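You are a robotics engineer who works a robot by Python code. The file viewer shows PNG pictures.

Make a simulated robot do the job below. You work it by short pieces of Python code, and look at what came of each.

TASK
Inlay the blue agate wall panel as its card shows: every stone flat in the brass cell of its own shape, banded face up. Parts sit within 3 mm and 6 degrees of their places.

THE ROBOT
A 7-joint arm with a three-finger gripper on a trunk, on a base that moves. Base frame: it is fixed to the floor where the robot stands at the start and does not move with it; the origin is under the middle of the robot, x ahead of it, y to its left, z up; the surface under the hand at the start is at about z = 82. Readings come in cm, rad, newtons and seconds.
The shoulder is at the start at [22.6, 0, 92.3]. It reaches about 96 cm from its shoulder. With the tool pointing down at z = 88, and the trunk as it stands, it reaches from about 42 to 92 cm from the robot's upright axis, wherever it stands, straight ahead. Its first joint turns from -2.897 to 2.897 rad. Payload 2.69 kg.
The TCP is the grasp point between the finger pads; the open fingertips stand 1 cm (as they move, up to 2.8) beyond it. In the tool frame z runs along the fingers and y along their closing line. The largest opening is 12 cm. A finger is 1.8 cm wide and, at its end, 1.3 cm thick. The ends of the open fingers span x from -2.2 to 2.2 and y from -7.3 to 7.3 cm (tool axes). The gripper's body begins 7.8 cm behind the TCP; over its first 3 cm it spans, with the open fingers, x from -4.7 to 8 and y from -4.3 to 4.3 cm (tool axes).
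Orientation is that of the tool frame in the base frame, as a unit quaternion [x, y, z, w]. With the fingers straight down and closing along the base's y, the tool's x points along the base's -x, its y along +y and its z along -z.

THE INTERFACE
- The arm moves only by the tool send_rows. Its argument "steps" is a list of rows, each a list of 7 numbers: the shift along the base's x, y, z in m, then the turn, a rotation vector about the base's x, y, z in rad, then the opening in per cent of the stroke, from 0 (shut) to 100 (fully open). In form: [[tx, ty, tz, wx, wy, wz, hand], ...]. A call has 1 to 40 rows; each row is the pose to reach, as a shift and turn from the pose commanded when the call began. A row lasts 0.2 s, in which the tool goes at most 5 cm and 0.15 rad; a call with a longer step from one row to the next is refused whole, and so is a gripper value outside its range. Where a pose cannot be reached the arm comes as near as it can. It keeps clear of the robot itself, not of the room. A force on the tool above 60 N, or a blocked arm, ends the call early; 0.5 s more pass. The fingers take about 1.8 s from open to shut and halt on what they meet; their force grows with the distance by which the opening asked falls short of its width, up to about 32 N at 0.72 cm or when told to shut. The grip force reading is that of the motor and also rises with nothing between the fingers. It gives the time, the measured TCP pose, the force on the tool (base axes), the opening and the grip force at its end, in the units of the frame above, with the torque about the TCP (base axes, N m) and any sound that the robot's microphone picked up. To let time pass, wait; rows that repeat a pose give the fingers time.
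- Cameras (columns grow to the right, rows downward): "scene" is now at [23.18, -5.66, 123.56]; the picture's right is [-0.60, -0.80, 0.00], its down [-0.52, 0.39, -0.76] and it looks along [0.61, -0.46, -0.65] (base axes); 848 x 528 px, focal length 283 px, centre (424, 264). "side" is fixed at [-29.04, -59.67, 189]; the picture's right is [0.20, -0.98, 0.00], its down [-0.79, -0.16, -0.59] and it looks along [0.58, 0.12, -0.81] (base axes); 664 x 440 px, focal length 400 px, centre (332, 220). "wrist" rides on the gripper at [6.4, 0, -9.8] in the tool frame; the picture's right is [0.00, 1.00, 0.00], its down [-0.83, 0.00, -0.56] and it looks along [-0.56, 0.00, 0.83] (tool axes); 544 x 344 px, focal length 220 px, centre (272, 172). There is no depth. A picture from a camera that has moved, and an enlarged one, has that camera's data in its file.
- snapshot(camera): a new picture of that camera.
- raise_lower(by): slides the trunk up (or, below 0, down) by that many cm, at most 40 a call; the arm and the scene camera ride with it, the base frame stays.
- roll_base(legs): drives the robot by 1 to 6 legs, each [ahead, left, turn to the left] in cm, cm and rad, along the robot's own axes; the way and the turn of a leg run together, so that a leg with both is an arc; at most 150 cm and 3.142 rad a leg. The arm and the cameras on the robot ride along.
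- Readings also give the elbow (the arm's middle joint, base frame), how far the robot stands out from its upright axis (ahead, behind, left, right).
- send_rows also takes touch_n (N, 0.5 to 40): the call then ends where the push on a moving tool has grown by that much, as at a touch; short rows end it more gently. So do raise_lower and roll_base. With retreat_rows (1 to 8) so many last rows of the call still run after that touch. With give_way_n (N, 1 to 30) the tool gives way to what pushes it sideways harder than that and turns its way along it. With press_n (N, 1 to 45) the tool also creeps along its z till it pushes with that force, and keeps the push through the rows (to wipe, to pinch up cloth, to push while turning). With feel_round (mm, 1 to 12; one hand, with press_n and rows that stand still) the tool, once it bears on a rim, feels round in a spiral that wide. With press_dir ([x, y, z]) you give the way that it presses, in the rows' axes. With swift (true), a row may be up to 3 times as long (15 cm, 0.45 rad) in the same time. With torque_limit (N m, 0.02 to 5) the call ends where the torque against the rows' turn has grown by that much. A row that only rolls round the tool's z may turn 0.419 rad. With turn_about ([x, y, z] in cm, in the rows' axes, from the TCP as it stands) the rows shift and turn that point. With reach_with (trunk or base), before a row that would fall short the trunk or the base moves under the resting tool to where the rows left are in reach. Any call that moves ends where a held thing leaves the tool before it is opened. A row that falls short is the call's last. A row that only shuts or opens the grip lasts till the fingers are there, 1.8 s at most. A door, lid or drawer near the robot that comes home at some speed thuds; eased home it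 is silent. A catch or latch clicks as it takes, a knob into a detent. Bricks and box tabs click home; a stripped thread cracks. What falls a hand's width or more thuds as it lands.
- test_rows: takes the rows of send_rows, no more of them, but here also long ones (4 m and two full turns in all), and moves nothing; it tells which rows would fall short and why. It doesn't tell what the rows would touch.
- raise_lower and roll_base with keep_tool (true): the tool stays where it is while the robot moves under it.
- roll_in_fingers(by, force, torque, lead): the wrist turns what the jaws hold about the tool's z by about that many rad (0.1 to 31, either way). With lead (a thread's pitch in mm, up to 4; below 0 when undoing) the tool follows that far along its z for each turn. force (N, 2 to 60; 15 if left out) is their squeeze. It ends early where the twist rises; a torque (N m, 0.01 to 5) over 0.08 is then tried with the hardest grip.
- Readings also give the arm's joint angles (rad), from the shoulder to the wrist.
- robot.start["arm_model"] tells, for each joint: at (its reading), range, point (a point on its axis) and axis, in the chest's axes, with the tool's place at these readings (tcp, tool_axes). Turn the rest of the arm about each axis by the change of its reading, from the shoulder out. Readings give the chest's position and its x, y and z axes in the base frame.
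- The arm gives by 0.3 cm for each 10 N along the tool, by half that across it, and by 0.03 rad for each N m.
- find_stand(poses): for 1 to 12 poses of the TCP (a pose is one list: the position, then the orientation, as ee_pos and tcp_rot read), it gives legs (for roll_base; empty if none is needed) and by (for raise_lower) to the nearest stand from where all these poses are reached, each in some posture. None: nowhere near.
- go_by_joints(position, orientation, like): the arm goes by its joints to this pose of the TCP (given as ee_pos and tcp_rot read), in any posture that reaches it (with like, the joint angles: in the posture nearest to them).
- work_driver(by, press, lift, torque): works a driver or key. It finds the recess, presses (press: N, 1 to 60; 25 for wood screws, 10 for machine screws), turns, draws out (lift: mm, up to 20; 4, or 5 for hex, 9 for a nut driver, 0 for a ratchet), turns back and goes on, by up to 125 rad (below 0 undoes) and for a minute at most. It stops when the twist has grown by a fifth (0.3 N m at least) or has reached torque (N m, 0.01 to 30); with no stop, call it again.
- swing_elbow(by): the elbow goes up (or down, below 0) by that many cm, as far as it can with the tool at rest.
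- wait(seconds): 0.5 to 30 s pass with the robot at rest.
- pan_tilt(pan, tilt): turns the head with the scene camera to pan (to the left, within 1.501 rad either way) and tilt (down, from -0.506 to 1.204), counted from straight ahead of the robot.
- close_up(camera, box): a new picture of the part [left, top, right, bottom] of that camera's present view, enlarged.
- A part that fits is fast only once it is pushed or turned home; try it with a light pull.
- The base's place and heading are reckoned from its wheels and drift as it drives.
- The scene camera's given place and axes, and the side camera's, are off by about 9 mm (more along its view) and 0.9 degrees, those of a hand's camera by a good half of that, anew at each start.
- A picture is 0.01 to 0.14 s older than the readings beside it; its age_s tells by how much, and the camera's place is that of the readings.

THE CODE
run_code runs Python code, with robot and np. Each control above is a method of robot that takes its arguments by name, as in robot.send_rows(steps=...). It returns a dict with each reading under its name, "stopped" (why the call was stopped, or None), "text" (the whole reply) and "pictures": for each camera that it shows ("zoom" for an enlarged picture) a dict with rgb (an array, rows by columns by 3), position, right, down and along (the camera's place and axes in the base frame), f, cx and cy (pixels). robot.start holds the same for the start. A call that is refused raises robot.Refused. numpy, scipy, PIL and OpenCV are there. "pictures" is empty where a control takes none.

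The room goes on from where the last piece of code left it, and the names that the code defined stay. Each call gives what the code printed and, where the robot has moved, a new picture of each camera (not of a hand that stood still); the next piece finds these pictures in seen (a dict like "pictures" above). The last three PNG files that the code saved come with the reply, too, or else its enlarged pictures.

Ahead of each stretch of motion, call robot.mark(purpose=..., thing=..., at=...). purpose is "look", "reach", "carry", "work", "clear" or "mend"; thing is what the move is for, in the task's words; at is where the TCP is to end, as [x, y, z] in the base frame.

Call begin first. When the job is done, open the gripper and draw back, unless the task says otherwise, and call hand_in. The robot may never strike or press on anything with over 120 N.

Request:
begin()

```text
The code runs in /workdir/runs/start0.
clock: 0.0
ee_pos: [53.81, 17.86, 103.26]
tcp_rot: [0.0, 1.0, 0.0, 0.0]
force: [-0.4, -0.2, 0.1]
wrist_torque: [0.0, 0.02, -0.01]
grip_width: 12.02
grasp_force: 0.0
joint angles: [0.541, 2.009, -0.922, 1.82, -0.922, 2.011, -1.56]
elbow: [51.21, -13.84, 109.54]
trunk travel left (down, up): [-50.0, 11.3]
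robot x, y, heading: [-0.12, 0.19, 0.001]
stands out: [60.2, 30.6, 30.6, 30.6]
chest position: [12.56, -0.03, 92.35]
chest axes: [[1.0, 0.0, 0.0], [0.0, 1.0, 0.0], [0.0, 0.0, 1.0]]
head pan, tilt: [-0.642, 0.702]
at 0 s; pictures: scene, wrist, side
```

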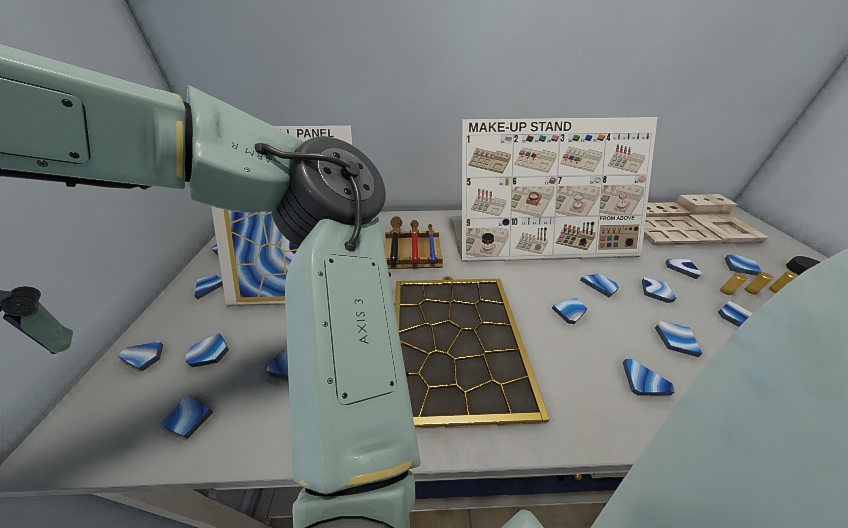

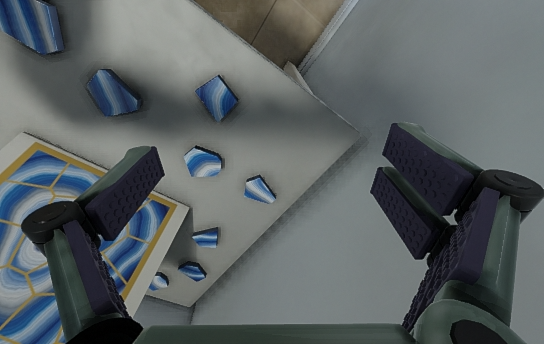

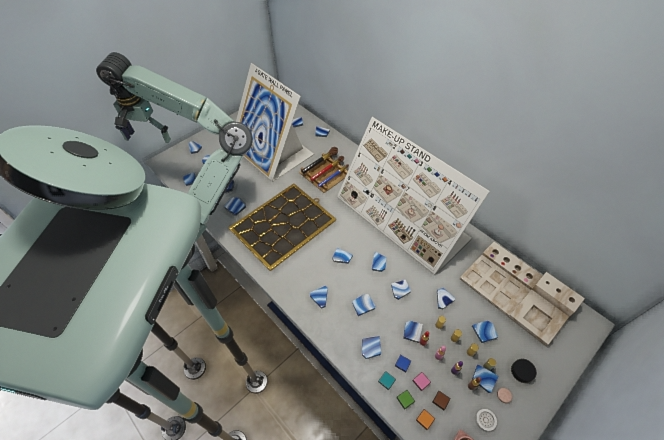

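```python
print(robot.start.keys())
print(robot.start['arm_model'])
for k,v in robot.start['pictures'].items():
    print(k,{a:b for a,b in v.items() if a!='rgb'})
import os; print(os.getcwd(), os.listdir('.'))
r=robot.close_up(camera='side',box=[220,50,340,190])
r=robot.close_up(camera='side',box=[210,160,350,280])
r=robot.close_up(camera='side',box=[290,230,530,410])
print(r['text'])
```

```text
dict_keys(['stopped', 'text', 'clock', 'ee_pos', 'tcp_rot', 'force', 'wrist_torque', 'grip_width', 'grasp_force', 'joint angles', 'elbow', 'trunk travel left (down, up)', 'robot x, y, heading', 'stands out', 'chest position', 'chest axes', 'head pan, tilt', 'pictures', 'arm_model'])
{'at': [0.54035, 2.0094, -0.92084, 1.82108, -0.92153, 2.00992, -1.56102], 'range': [[-2.86234, 2.86234], [-1.15192, 2.16421], [-2.56563, 2.56563], [0.03491, 2.56563], [-2.86234, 2.86234], [-2.00713, 2.00713], [-3.00197, 3.00197]], 'point': [[10.0, 0.0, 10.0], [10.0, 0.0, 0.0], [18.38, -5.03, 4.59], [38.62, -13.89, 17.22], [41.33, -4.35, 24.06], [41.11, 17.8, 34.47], [41.11, 17.81, 27.47]], 'axis': [[0.0, 0.0, -1.0], [-0.5145, -0.8575, 0.0], [0.7763, -0.4658, 0.4247], [-0.6013, -0.345, 0.7207], [-0.009, 0.9049, 0.4255], [-1.0, -0.0099, -0.0002], [0.0002, 0.0004, -1.0]], 'slides': [False, False, False, False, False, False, False], 'tcp': [41.11, 17.81, 10.93], 'tool_axes': [[-1.0, -0.0001, -0.0002], [-0.0001, 1.0, 0.0004], [0.0002, 0.0004, -1.0]]}
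scene {'position': array([ 23.18,  -5.66, 123.56]), 'right': array([-0.5984, -0.8012,  0.    ]), 'down': array([-0.5176,  0.3867, -0.7633]), 'along': array([ 0.6115, -0.4568, -0.6461]), 'f': 283.1, 'cx': 424.0, 'cy': 264.0, 'age_s': 0.087}
wrist {'position': array([ 47.32,  17.71, 113.04]), 'right': array([-5.3e-03,  1.0e+00,  4.0e-04]), 'down': array([0.8303, 0.0041, 0.5573]), 'along': array([ 0.5573,  0.0032, -0.8303]), 'f': 219.7, 'cx': 272.0, 'cy': 172.0, 'age_s': 0.071}
side {'position': array([-29.04, -59.67, 189.  ]), 'right': array([ 0.2033, -0.9791,  0.    ]), 'down': array([-0.7888, -0.1637, -0.5924]), 'along': array([ 0.5801,  0.1204, -0.8056]), 'f': 400.2, 'cx': 332.0, 'cy': 220.0, 'age_s': 0.087}
/workdir/runs/start0 ['now.json', '.link', '.new', '.mark', '.shown', 'printed.txt', 'pics']
2.44 times; it has an f, cx and cy of its own
at 0 s; pictures: 002_zoom.png, 003_zoom.png, 004_zoom.png
```

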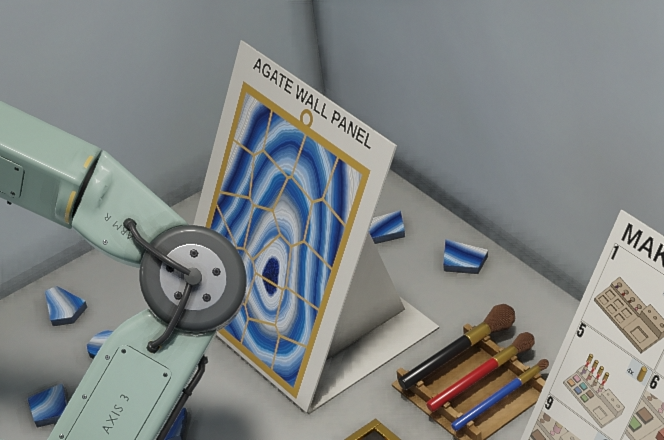

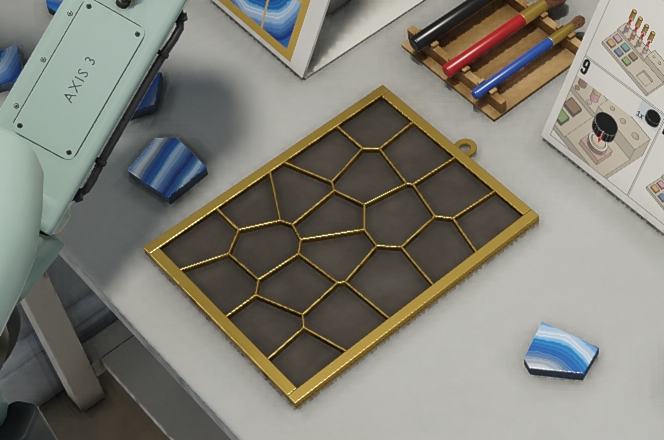

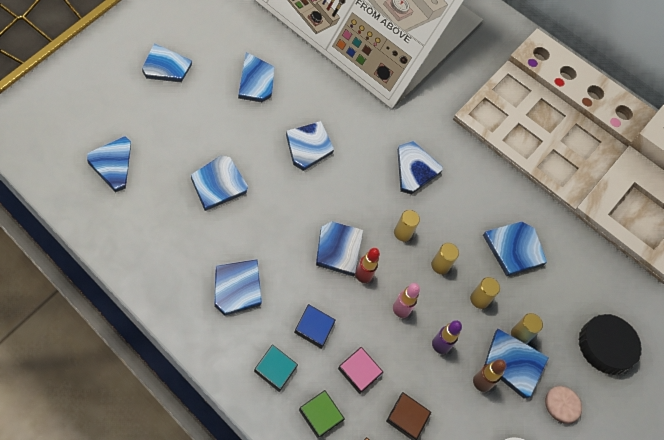

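```python
import cv2, json
from PIL import Image
from scipy.spatial.transform import Rotation as Rot
def cam(p): return np.array(p['position'],float),np.array([p['right'],p['down'],p['along']],float),p['f'],p['cx'],p['cy']
def proj(p,X):
    C,R,f,cx,cy=cam(p); Y=(np.asarray(X,float)-C)@R.T
    return np.stack([cx+f*Y[...,0]/Y[...,2],cy+f*Y[...,1]/Y[...,2]],-1)
def back(p,uv,z):
    C,R,f,cx,cy=cam(p); uv=np.asarray(uv,float)
    d=np.stack([(uv[...,0]-cx)/f,(uv[...,1]-cy)/f,np.ones(uv.shape[:-1])],-1)@R
    t=(z-C[2])/d[...,2]
    return C+d*t[...,None]
def ortho(p,x0,x1,y0,y1,z,s):
    # image: up=+x, left=+y
    W=int((y1-y0)*s);H=int((x1-x0)*s)
    yy=y1-(np.arange(W)+.5)/s; xx=x1-(np.arange(H)+.5)/s
    X=np.stack([np.repeat(xx[:,None],W,1),np.repeat(yy[None],H,0),np.full((H,W),z)],-1)
    uv=proj(p,X).astype(np.float32)
    C,R,_,_,_=cam(p); uv[((X-C)@R[2])<=0]=-100
    return cv2.remap(p['rgb'],uv[...,0]-.5,uv[...,1]-.5,cv2.INTER_CUBIC)
def grid(im,x0,x1,y0,y1,s,step=10):
    im=im.copy()
    for x in np.arange(np.ceil(x0/step)*step,x1,step):
        r=int((x1-x)*s); cv2.line(im,(0,r),(im.shape[1],r),(255,0,0),1); cv2.putText(im,f'x{x:.0f}',(2,r-2),0,.4,(255,255,0),1)
    for y in np.arange(np.ceil(y0/step)*step,y1,step):
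        c=int((y1-y)*s); cv2.line(im,(c,0),(c,im.shape[0]),(255,0,0),1); cv2.putText(im,f'y{y:.0f}',(c+2,12),0,.4,(255,255,0),1)
    return im
def save(im,n): Image.fromarray(im).save(n)
S0=robot.start['pictures']
for k in ['side','scene']:
    save(grid(ortho(S0[k],-40,120,-130,50,82,6),-40,120,-130,50,6),k+'_o.png')
```

```text
at 0 s; pictures: side_o.png, scene_o.png
```

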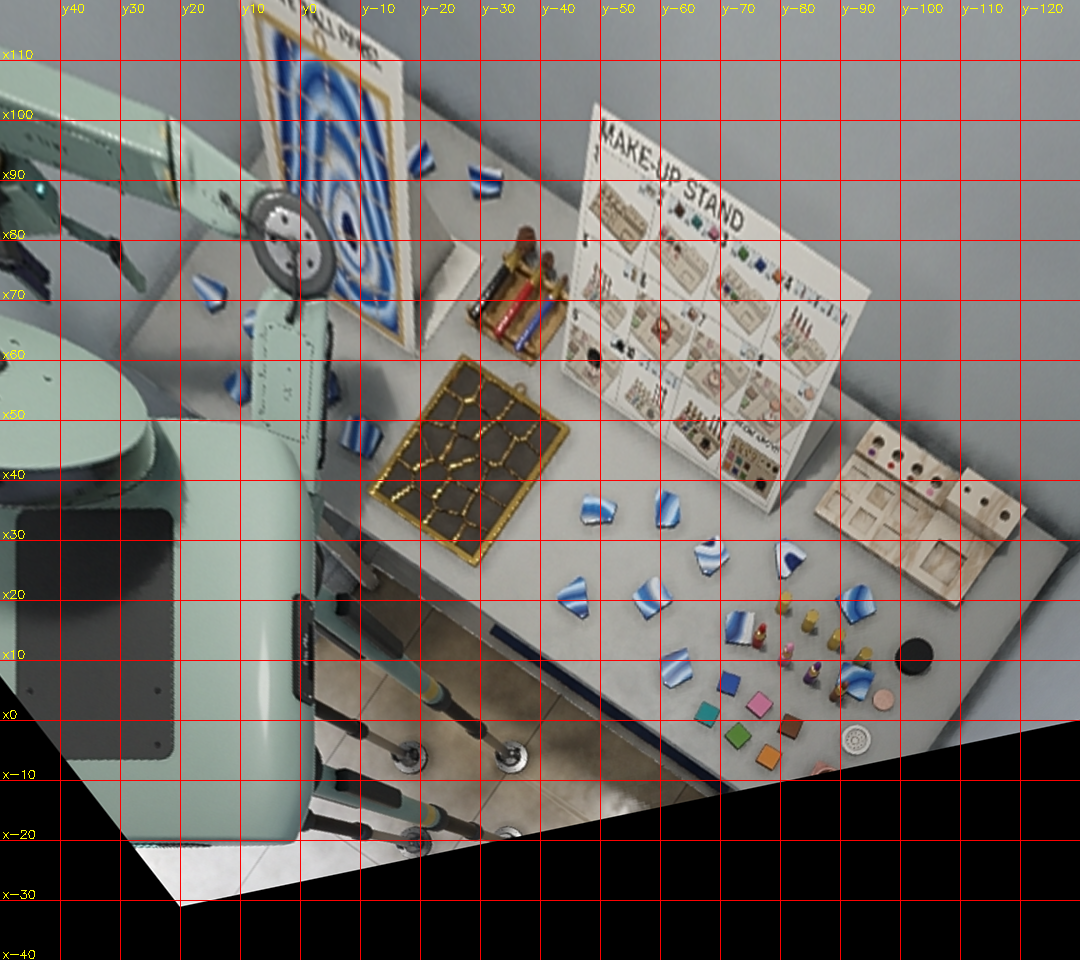

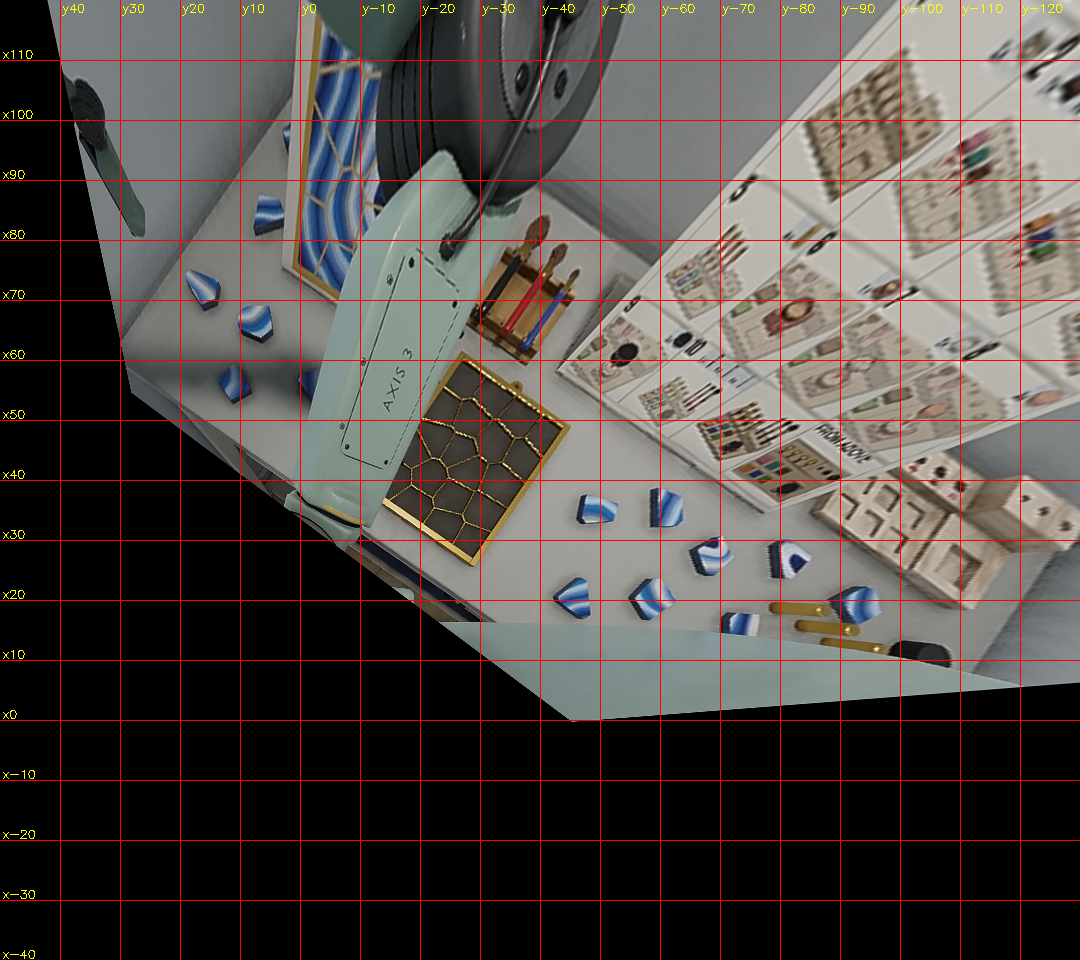

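```python
def zoom(c,box): 
    return robot.close_up(camera=c,box=[float(b) for b in box])['pictures']['zoom']
z1=zoom('scene',[380,265,570,435]); print({a:b for a,b in z1.items() if a!='rgb'},z1['rgb'].shape)
z2=zoom('wrist',[0,0,300,190]); print({a:b for a,b in z2.items() if a!='rgb'},z2['rgb'].shape)
z3=zoom('wrist',[0,150,300,340])
```

```text
{'position': array([ 23.18,  -5.66, 123.56]), 'right': array([-0.5984, -0.8012,  0.    ]), 'down': array([-0.5176,  0.3867, -0.7633]), 'along': array([ 0.6115, -0.4568, -0.6461]), 'f': 879.3, 'cx': 265.6, 'cy': -3.1, 'age_s': 0.087} (528, 848, 3)
{'position': array([ 47.32,  17.71, 113.04]), 'right': array([-5.3e-03,  1.0e+00,  4.0e-04]), 'down': array([0.8303, 0.0041, 0.5573]), 'along': array([ 0.5573,  0.0032, -0.8303]), 'f': 397.8, 'cx': 492.5, 'cy': 311.4, 'age_s': 0.071} (344, 544, 3)
at 0 s; pictures: 005_zoom.png, 006_zoom.png, 007_zoom.png
```

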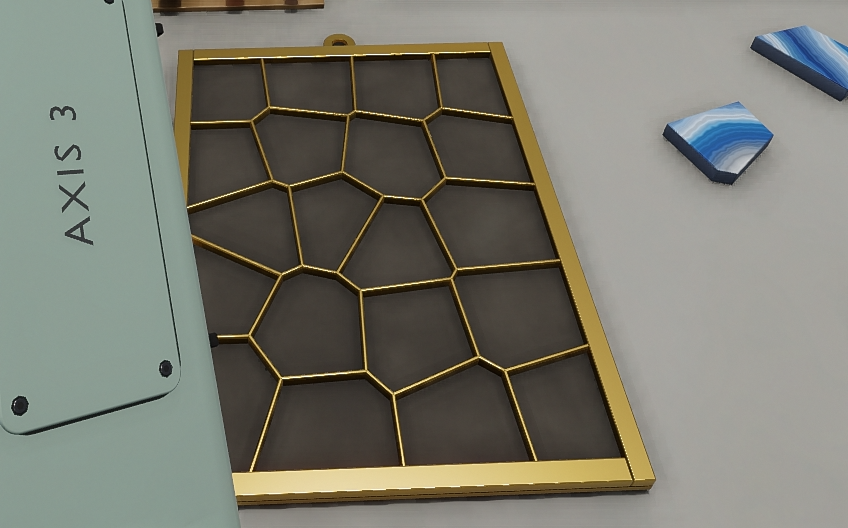

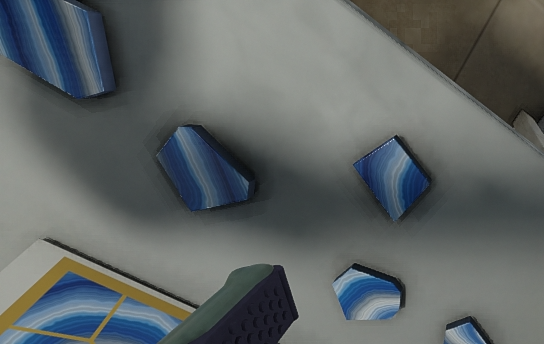

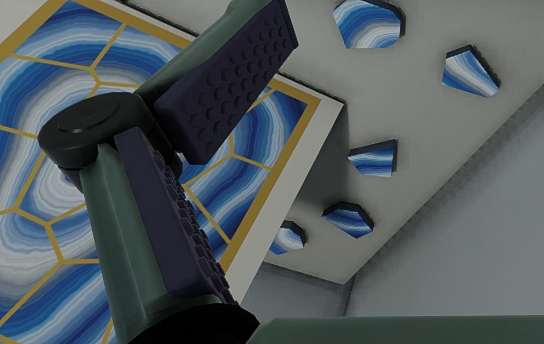

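```python
SZ={'scene':(848,528),'side':(664,440),'wrist':(544,344)}
F0={'scene':283.1,'side':400.2,'wrist':219.7}
def hires(c,box=None,k=4):
    W,H=SZ[c]
    if box is None: box=[0,0,W,H]
    l,t,r,b=[int(v) for v in box]; l=max(l,0);t=max(t,0);r=min(r,W);b=min(b,H)
    tw,th=W/k,H/k
    out=np.zeros(((b-t)*k,(r-l)*k,3),np.uint8); best=np.full(out.shape[:2],-1e9,np.float32)
    nx=max(1,int(np.ceil((r-l-2)/(tw-2))));ny=max(1,int(np.ceil((b-t-2)/(th-2))))
    xs=np.linspace(l,r-tw,nx) if nx>1 else [min(max((l+r-tw)/2,0),W-tw)]
    ys=np.linspace(t,b-th,ny) if ny>1 else [min(max((t+b-th)/2,0),H-th)]
    f=F0[c]*k;cx=(W/2-l)*k;cy=(H/2-t)*k
    U,V=np.meshgrid(np.arange(out.shape[1],dtype=np.float32)+.5,np.arange(out.shape[0],dtype=np.float32)+.5)
    for y in ys:
        for x in xs:
            z=zoom(c,[x,y,x+tw,y+th])
            s=z['f']/f
            u=(U-cx)*s+z['cx'];v=(V-cy)*s+z['cy']
            d=np.minimum(np.minimum(u,W-u),np.minimum(v,H-v))
            m=(d>best)&(d>-1)
            im=cv2.remap(z['rgb'],(u-.5).astype(np.float32),(v-.5).astype(np.float32),cv2.INTER_LINEAR,borderMode=cv2.BORDER_REPLICATE)
            out[m]=im[m];best[m]=d[m]
    p={a:z[a] for a in ['position','right','down','along']}
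    p.update(rgb=out,f=f,cx=cx,cy=cy,cam=c)
    return p
import time,pickle
t=time.time()
Hside=hires('side',[130,40,630,440],6); print(time.time()-t)
Hscene=hires('scene',[90,100,848,500],6); print(time.time()-t)
Hw0=hires('wrist',[0,0,400,344],6); print(time.time()-t)
pickle.dump((Hside,Hscene,Hw0),open('h0.pkl','wb'))
save(ortho(Hscene,20,65,-50,-5,82.8,24),'a.png')
save(ortho(Hside,20,65,-50,-5,82.8,24),'b.png')
save(ortho(Hw0,40,110,-25,25,83,18),'c.png')
```

```text
48.73242712020874
115.35879111289978
154.51655840873718
at 0 s; pictures: a.png, b.png, c.png
```

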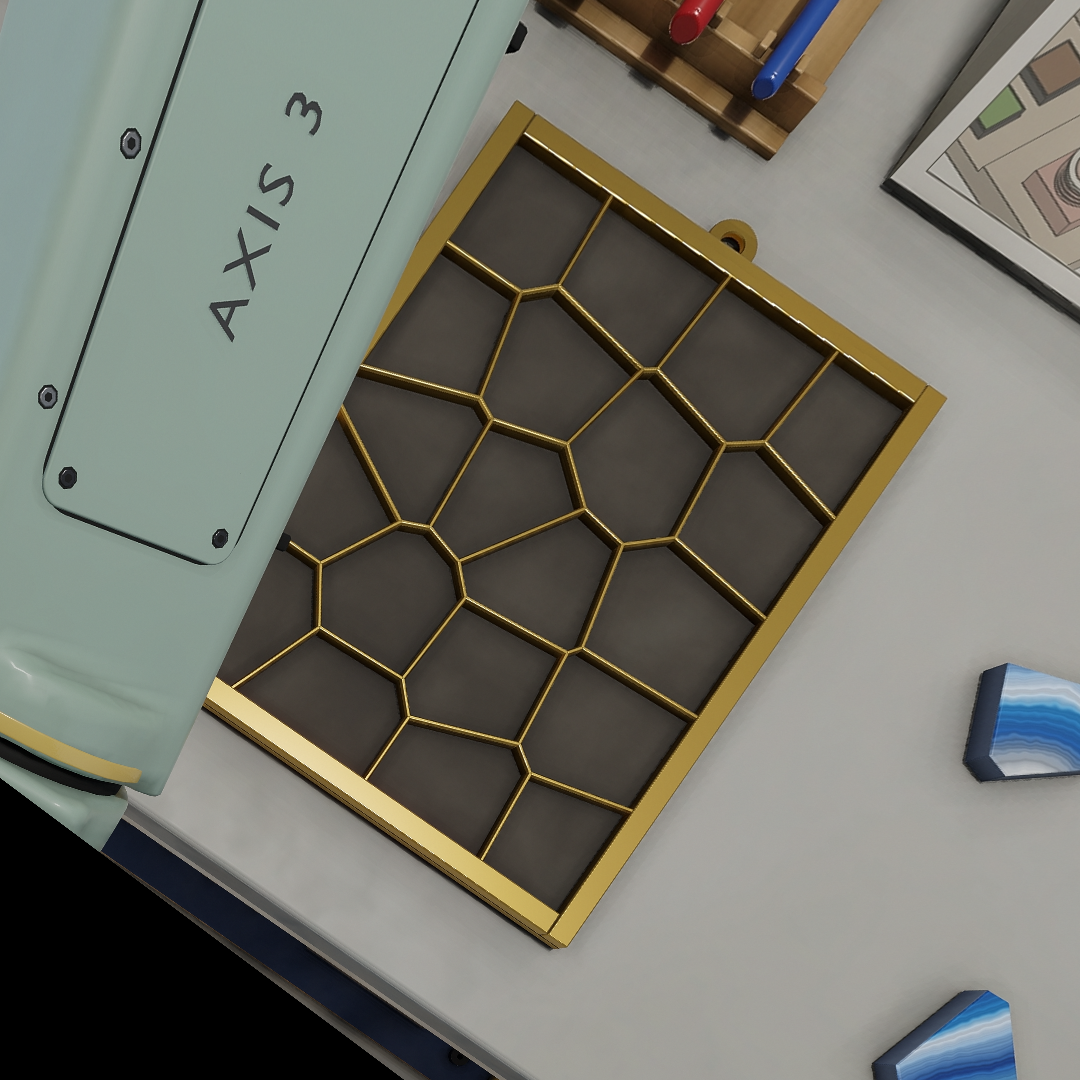

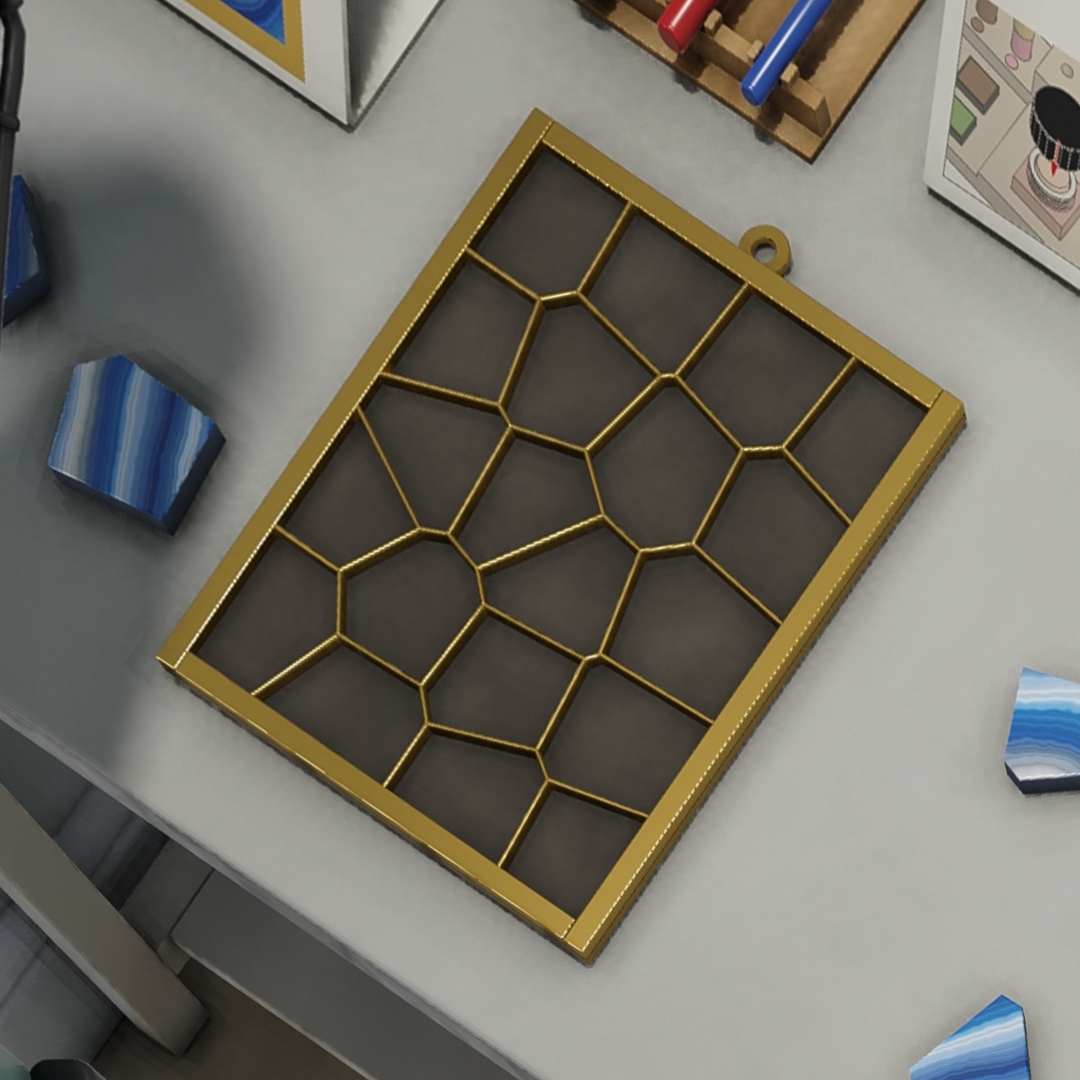

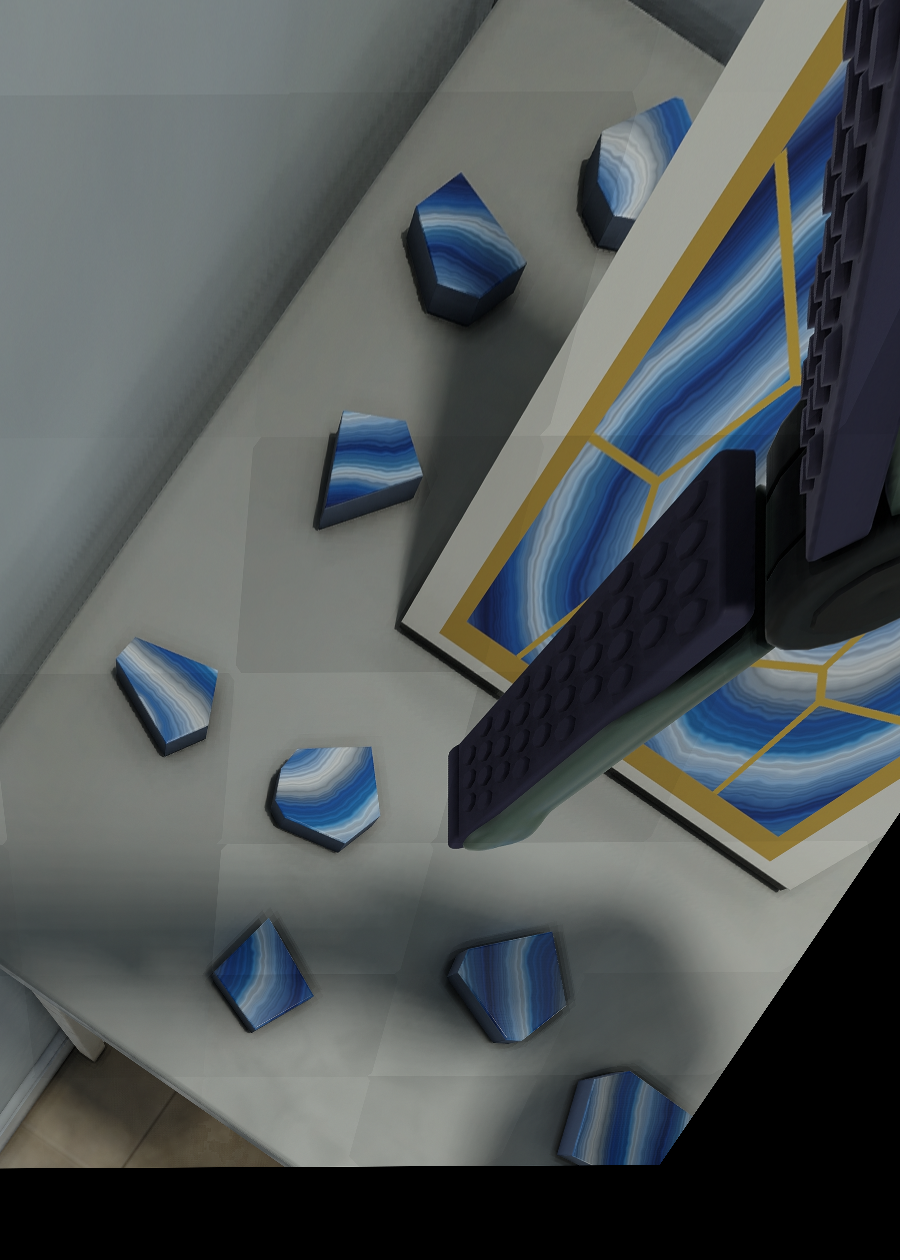

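```python
save(grid(ortho(Hside,-5,45,-102,-40,83,20),-5,45,-102,-40,20),'a.png')
save(grid(ortho(Hscene,-5,45,-102,-40,83,20),-5,45,-102,-40,20),'b.png')
save(Hside['rgb'][50:1000,300:1500],'c.png')
```

```text
at 0 s; pictures: a.png, b.png, c.png
```

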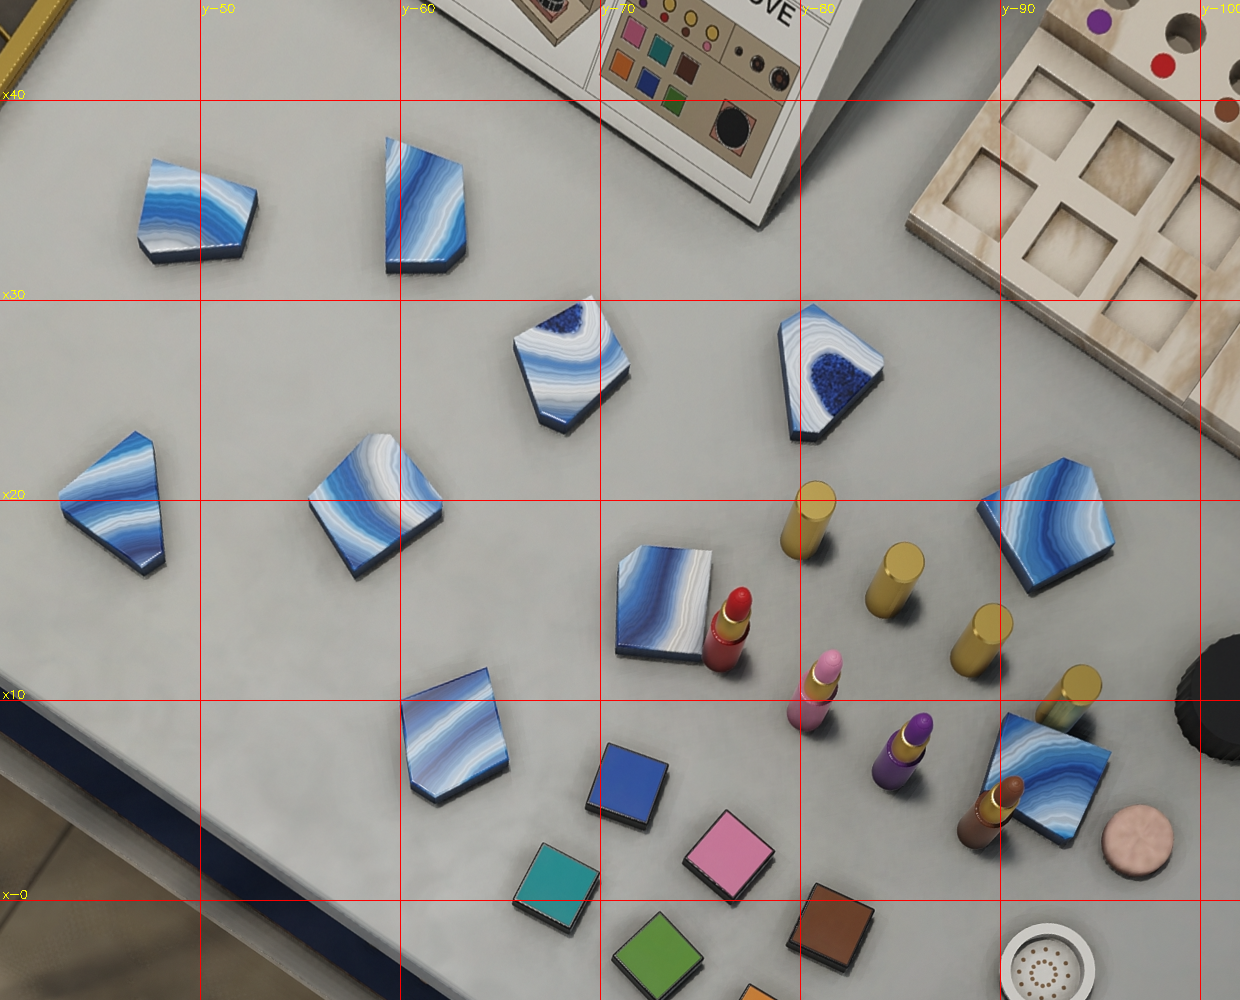

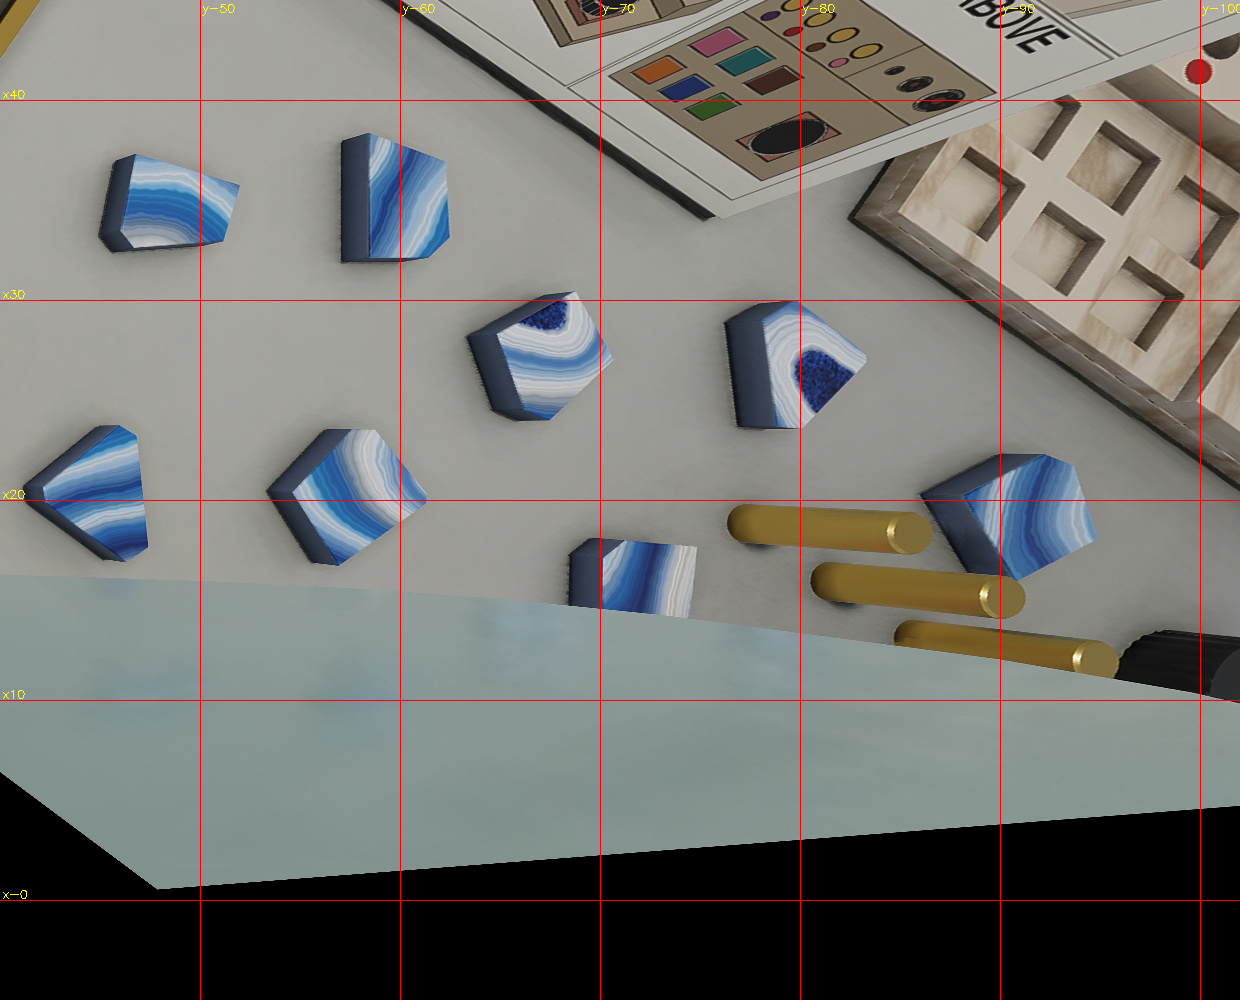

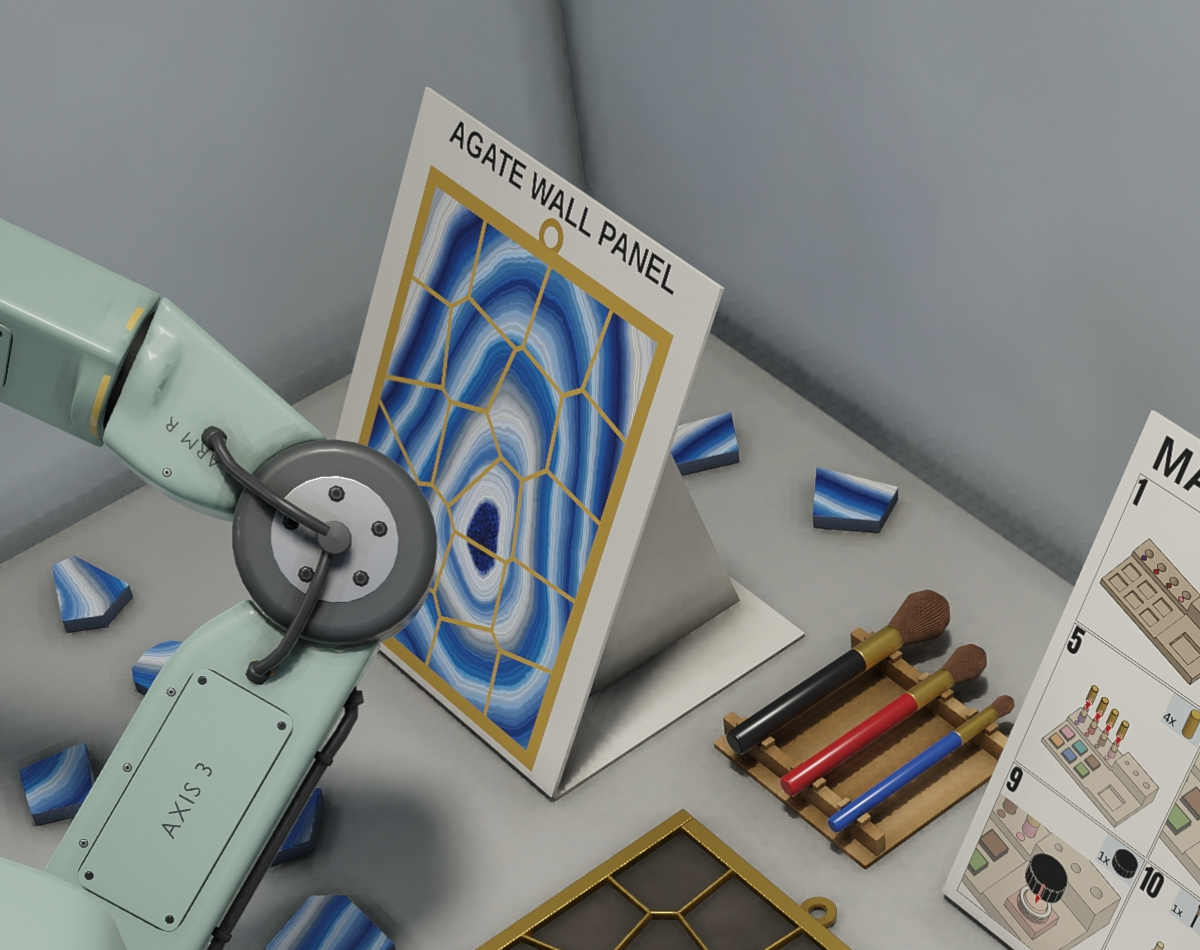

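```python
Vpx=dict(TL=(543,145),TR=(930,408),BR=(573,920),BL=(191,655),T1=(630,205),T2=(746,285),T3=(854,358),R1=(852,523),R2=(782,623),R3=(713,721),R4=(648,816),
B1=(252,695),B2=(386,785),B3=(500,865),L1=(468,250),L2=(383,375),L3=(358,409),L4=(276,527),a=(541,299),b=(579,294),c=(662,376),d=(676,376),e=(744,451),f=(784,449),g=(500,406),h=(511,427),i=(586,450),j=(602,517),k=(641,552),l=(694,545),m=(419,530),n=(450,534),o=(480,569),p=(484,605),q=(341,572),r=(338,635),s=(421,685),t=(427,724),u=(586,660),v=(601,655),w=(538,749),x=(548,782))
CELLS={1:'TL T1 b a L1',2:'T1 T2 d c b',3:'T2 T3 f e d',4:'T3 TR R1 f',5:'L1 a g L2',6:'a b c i h g',7:'c d e l k j i',8:'e f R1 R2 l',9:'L2 g h n m L3',10:'h i j o n',11:'j k v u p o',12:'k l R2 R3 v',13:'L3 m q L4',14:'m n o p s r q',15:'p u w t s',16:'v R3 R4 x w u',17:'L4 q r B1 BL',18:'r s t B2 B1',19:'t w x B3 B2',20:'x R4 BR B3'}
CELLS={k:v.split() for k,v in CELLS.items()}
Vw={k:np.array([65-v[1]/24,-5-v[0]/24]) for k,v in Vpx.items()}
pc=(Vw['TL']+Vw['TR']+Vw['BR']+Vw['BL'])/4
up=(Vw['TL']+Vw['TR']-Vw['BR']-Vw['BL']);pth=np.arctan2(up[1],up[0])
def R2(t): return np.array([[np.cos(t),-np.sin(t)],[np.sin(t),np.cos(t)]])
V={k:(v-pc)@R2(pth) for k,v in Vw.items()}
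print(pc,pth,[V[k].round(2) for k in ['TL','TR','BR','BL']])
def area(P): return .5*np.sum(P[:,0]*np.roll(P[:,1],-1)-P[:,1]*np.roll(P[:,0],-1))
def ccw(P): return P if area(P)>0 else P[::-1].copy()
def cen(P):
    Q=np.roll(P,-1,0);c=P[:,0]*Q[:,1]-P[:,1]*Q[:,0]
    return ((P+Q)*c[:,None]).sum(0)/(3*c.sum())
def clip(P,n,d):
    out=[]
    for a,b in zip(P,np.roll(P,-1,0)):
        da,db=a@n-d,b@n-d
        if da<=0: out.append(a)
        if da*db<0: out.append(a+(b-a)*da/(da-db))
    return np.array(out)
def normals(P):
    E=np.roll(P,-1,0)-P;L=np.linalg.norm(E,axis=1);return np.stack([E[:,1],-E[:,0]],1)/L[:,None],L
def inset(P,d):
    N,L=normals(P);d=np.broadcast_to(d,len(P));Q=P.copy()
    if d.min()<0: Q=cen(P)+np.array([[-30,-30],[30,-30],[30,30],[-30,30.]])
    for p,n,dd in zip(P,N,d): Q=clip(Q,n,p@n-dd)
    return Q
def supp(P,A): return (P@np.stack([np.cos(A),np.sin(A)])).max(0)
def px(P,x1,y1,s): P=np.array(P,float); return ccw(np.stack([x1-P[:,1]/s,y1-P[:,0]/s],1))
ST={}
for k,P in dict(R1=[(153,158),(258,189),(242,246),(152,252),(139,235)],R2=[(387,137),(463,165),(466,241),(447,261),(386,261)],R3=[(514,340),(592,295),(629,362),(565,423),(541,414)],R4=[(813,304),(882,354),(884,363),(816,432),(790,432),(778,323)],R5=[(136,431),(153,441),(164,552),(146,566),(61,505),(59,494)],R6=[(308,495),(371,434),(391,433),(443,501),(357,570)],R7=[(618,563),(637,545),(712,550),(702,652),(616,646)],R8=[(1063,458),(1091,468),(1114,537),(1031,586),(979,501)],R9=[(400,700),(487,668),(508,757),(437,796),(412,785)],R10=[(1008,713),(1111,752),(1070,837),(983,790)]).items(): ST[k]=px(P,45,-40,20)
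for k,P in dict(L2=[(458,968),(467,950),(552,933),(566,1005),(523,1040),(508,1038)],L3=[(268,917),(313,995),(258,1028),(219,971)],L4=[(300,748),(372,747),(380,813),(343,843),(288,820),(276,795),(280,768)],L5=[(135,638),(218,670),(208,727),(168,740),(121,660)],L6=[(343,411),(405,420),(423,474),(325,506)],L7=[(461,174),(526,263),(476,295),(438,285),(421,232),(417,207)]).items(): ST[k]=px(P,110,25,18)
ST['L1']=px([(75,364),(122,355),(215,420),(169,513),(49,465)],65,-5,24)
CP={k:ccw(np.array([V[n] for n in v])) for k,v in CELLS.items()}
A=np.radians(np.arange(360))
def match(P):
    s=supp(P-cen(P),A);res=[]
    for c,Q in CP.items():
        Q=inset(Q,.22);q=supp(Q-cen(Q),A)
        e=[np.std(s-np.roll(q,i)) for i in range(360)];i=int(np.argmin(e))
        res.append((round(float(np.hypot(e[i],np.mean(s-q))),3),c,i,round(float(np.mean(s-q)),2)))
    return sorted(res)
for k,P in ST.items(): print(k,cen(P).round(1),match(P)[:3])
save(grid(ortho(Hside,80,105,-40,-10,83,30),80,105,-40,-10,30),'a.png')
# rectified card
src=np.float32([[437,186],[659,341],[524,745],[0,0]])
cardpts={'TL':(437,186),'TR':(659,341),'BR':(524,745),'L1':(412,279),'L2':(388,378),'T2':(549,268),'R3':(573,598),'B2':(429,664),'B3':(486,713),'j':(502,457),'t':(439,620),'x':(494,647)}
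Hm,_=cv2.findHomography(np.float32([[500-V[k][1]*38,600-V[k][0]*38] for k in cardpts]),np.float32([(v[0]+300,v[1]+50) for v in cardpts.values()]))
cim=cv2.warpPerspective(Hside['rgb'],Hm,(1000,1150),flags=cv2.WARP_INVERSE_MAP|cv2.INTER_CUBIC)
for c,P in CP.items():
    q=cen(P);cv2.putText(cim,str(c),(int(490-q[1]*38),int(605-q[0]*38)),0,.8,(255,0,0),2)
save(cim,'b.png')
```

```text
[ 42.83333333 -28.30208333] -0.6065107486250019 [array([12.86,  9.75]), array([13.05, -9.75]), array([-12.96,  -9.69]), array([-12.96,   9.69])]
R1 [ 34.5 -49.7] [(0.094, 19, 163, 0.09), (0.209, 5, 254, -0.01), (0.23, 1, 259, 0.05)]
R2 [ 34.7 -61.2] [(0.07, 18, 269, 0.06), (0.28, 17, 1, 0.06), (0.318, 19, 267, 0.18)]
R3 [ 27.  -68.5] [(0.036, 15, 22, -0.01), (0.143, 8, 123, -0.1), (0.235, 1, 25, 0.05)]
R4 [ 26.7 -81.1] [(0.118, 11, 38, 0.09), (0.154, 9, 304, 0.0), (0.299, 6, 341, -0.0)]
R5 [ 20.1 -46.1] [(0.073, 9, 124, 0.02), (0.204, 11, 219, 0.11), (0.309, 6, 40, 0.02)]
R6 [ 20.1 -58.7] [(0.111, 16, 212, 0.05), (0.186, 3, 219, 0.07), (0.225, 7, 135, 0.03)]
R7 [ 15.1 -73.1] [(0.132, 2, 267, -0.01), (0.166, 1, 175, 0.16), (0.204, 3, 180, -0.09)]
R8 [ 19.1 -92.5] [(0.111, 3, 121, 0.07), (0.206, 16, 116, 0.05), (0.249, 12, 23, -0.14)]
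R9 [  8.4 -62.6] [(0.066, 8, 111, 0.05), (0.178, 7, 299, -0.08), (0.181, 15, 10, 0.14)]
R10 [  6.4 -92.2] [(0.106, 2, 339, 0.08), (0.196, 3, 340, -0.0), (0.214, 16, 241, -0.02)]
L2 [55.4 -3.7] [(0.082, 6, 22, 0.06), (0.257, 16, 15, -0.1), (0.262, 2, 117, 0.0)]
L3 [55.8 10.3] [(0.123, 20, 31, 0.11), (0.246, 1, 212, -0.19), (0.281, 5, 207, -0.24)]
L4 [66.1  6.7] [(0.102, 14, 94, 0.08), (0.223, 6, 263, -0.01), (0.26, 1, 276, 0.1)]
L5 [71.8 15.4] [(0.064, 10, 242, -0.0), (0.266, 13, 19, 0.06), (0.269, 19, 303, -0.04)]
L6 [84.7  4.4] [(0.162, 13, 108, 0.16), (0.284, 18, 17, -0.06), (0.285, 11, 15, -0.0)]
L7 [96.7 -0.8] [(0.196, 17, 215, 0.17), (0.244, 2, 305, 0.07), (0.304, 3, 304, -0.01)]
L1 [ 47.  -10.4] [(0.087, 12, 333, 0.04), (0.328, 3, 159, 0.25), (0.337, 16, 326, 0.23)]
at 0 s; pictures: a.png, b.png
```

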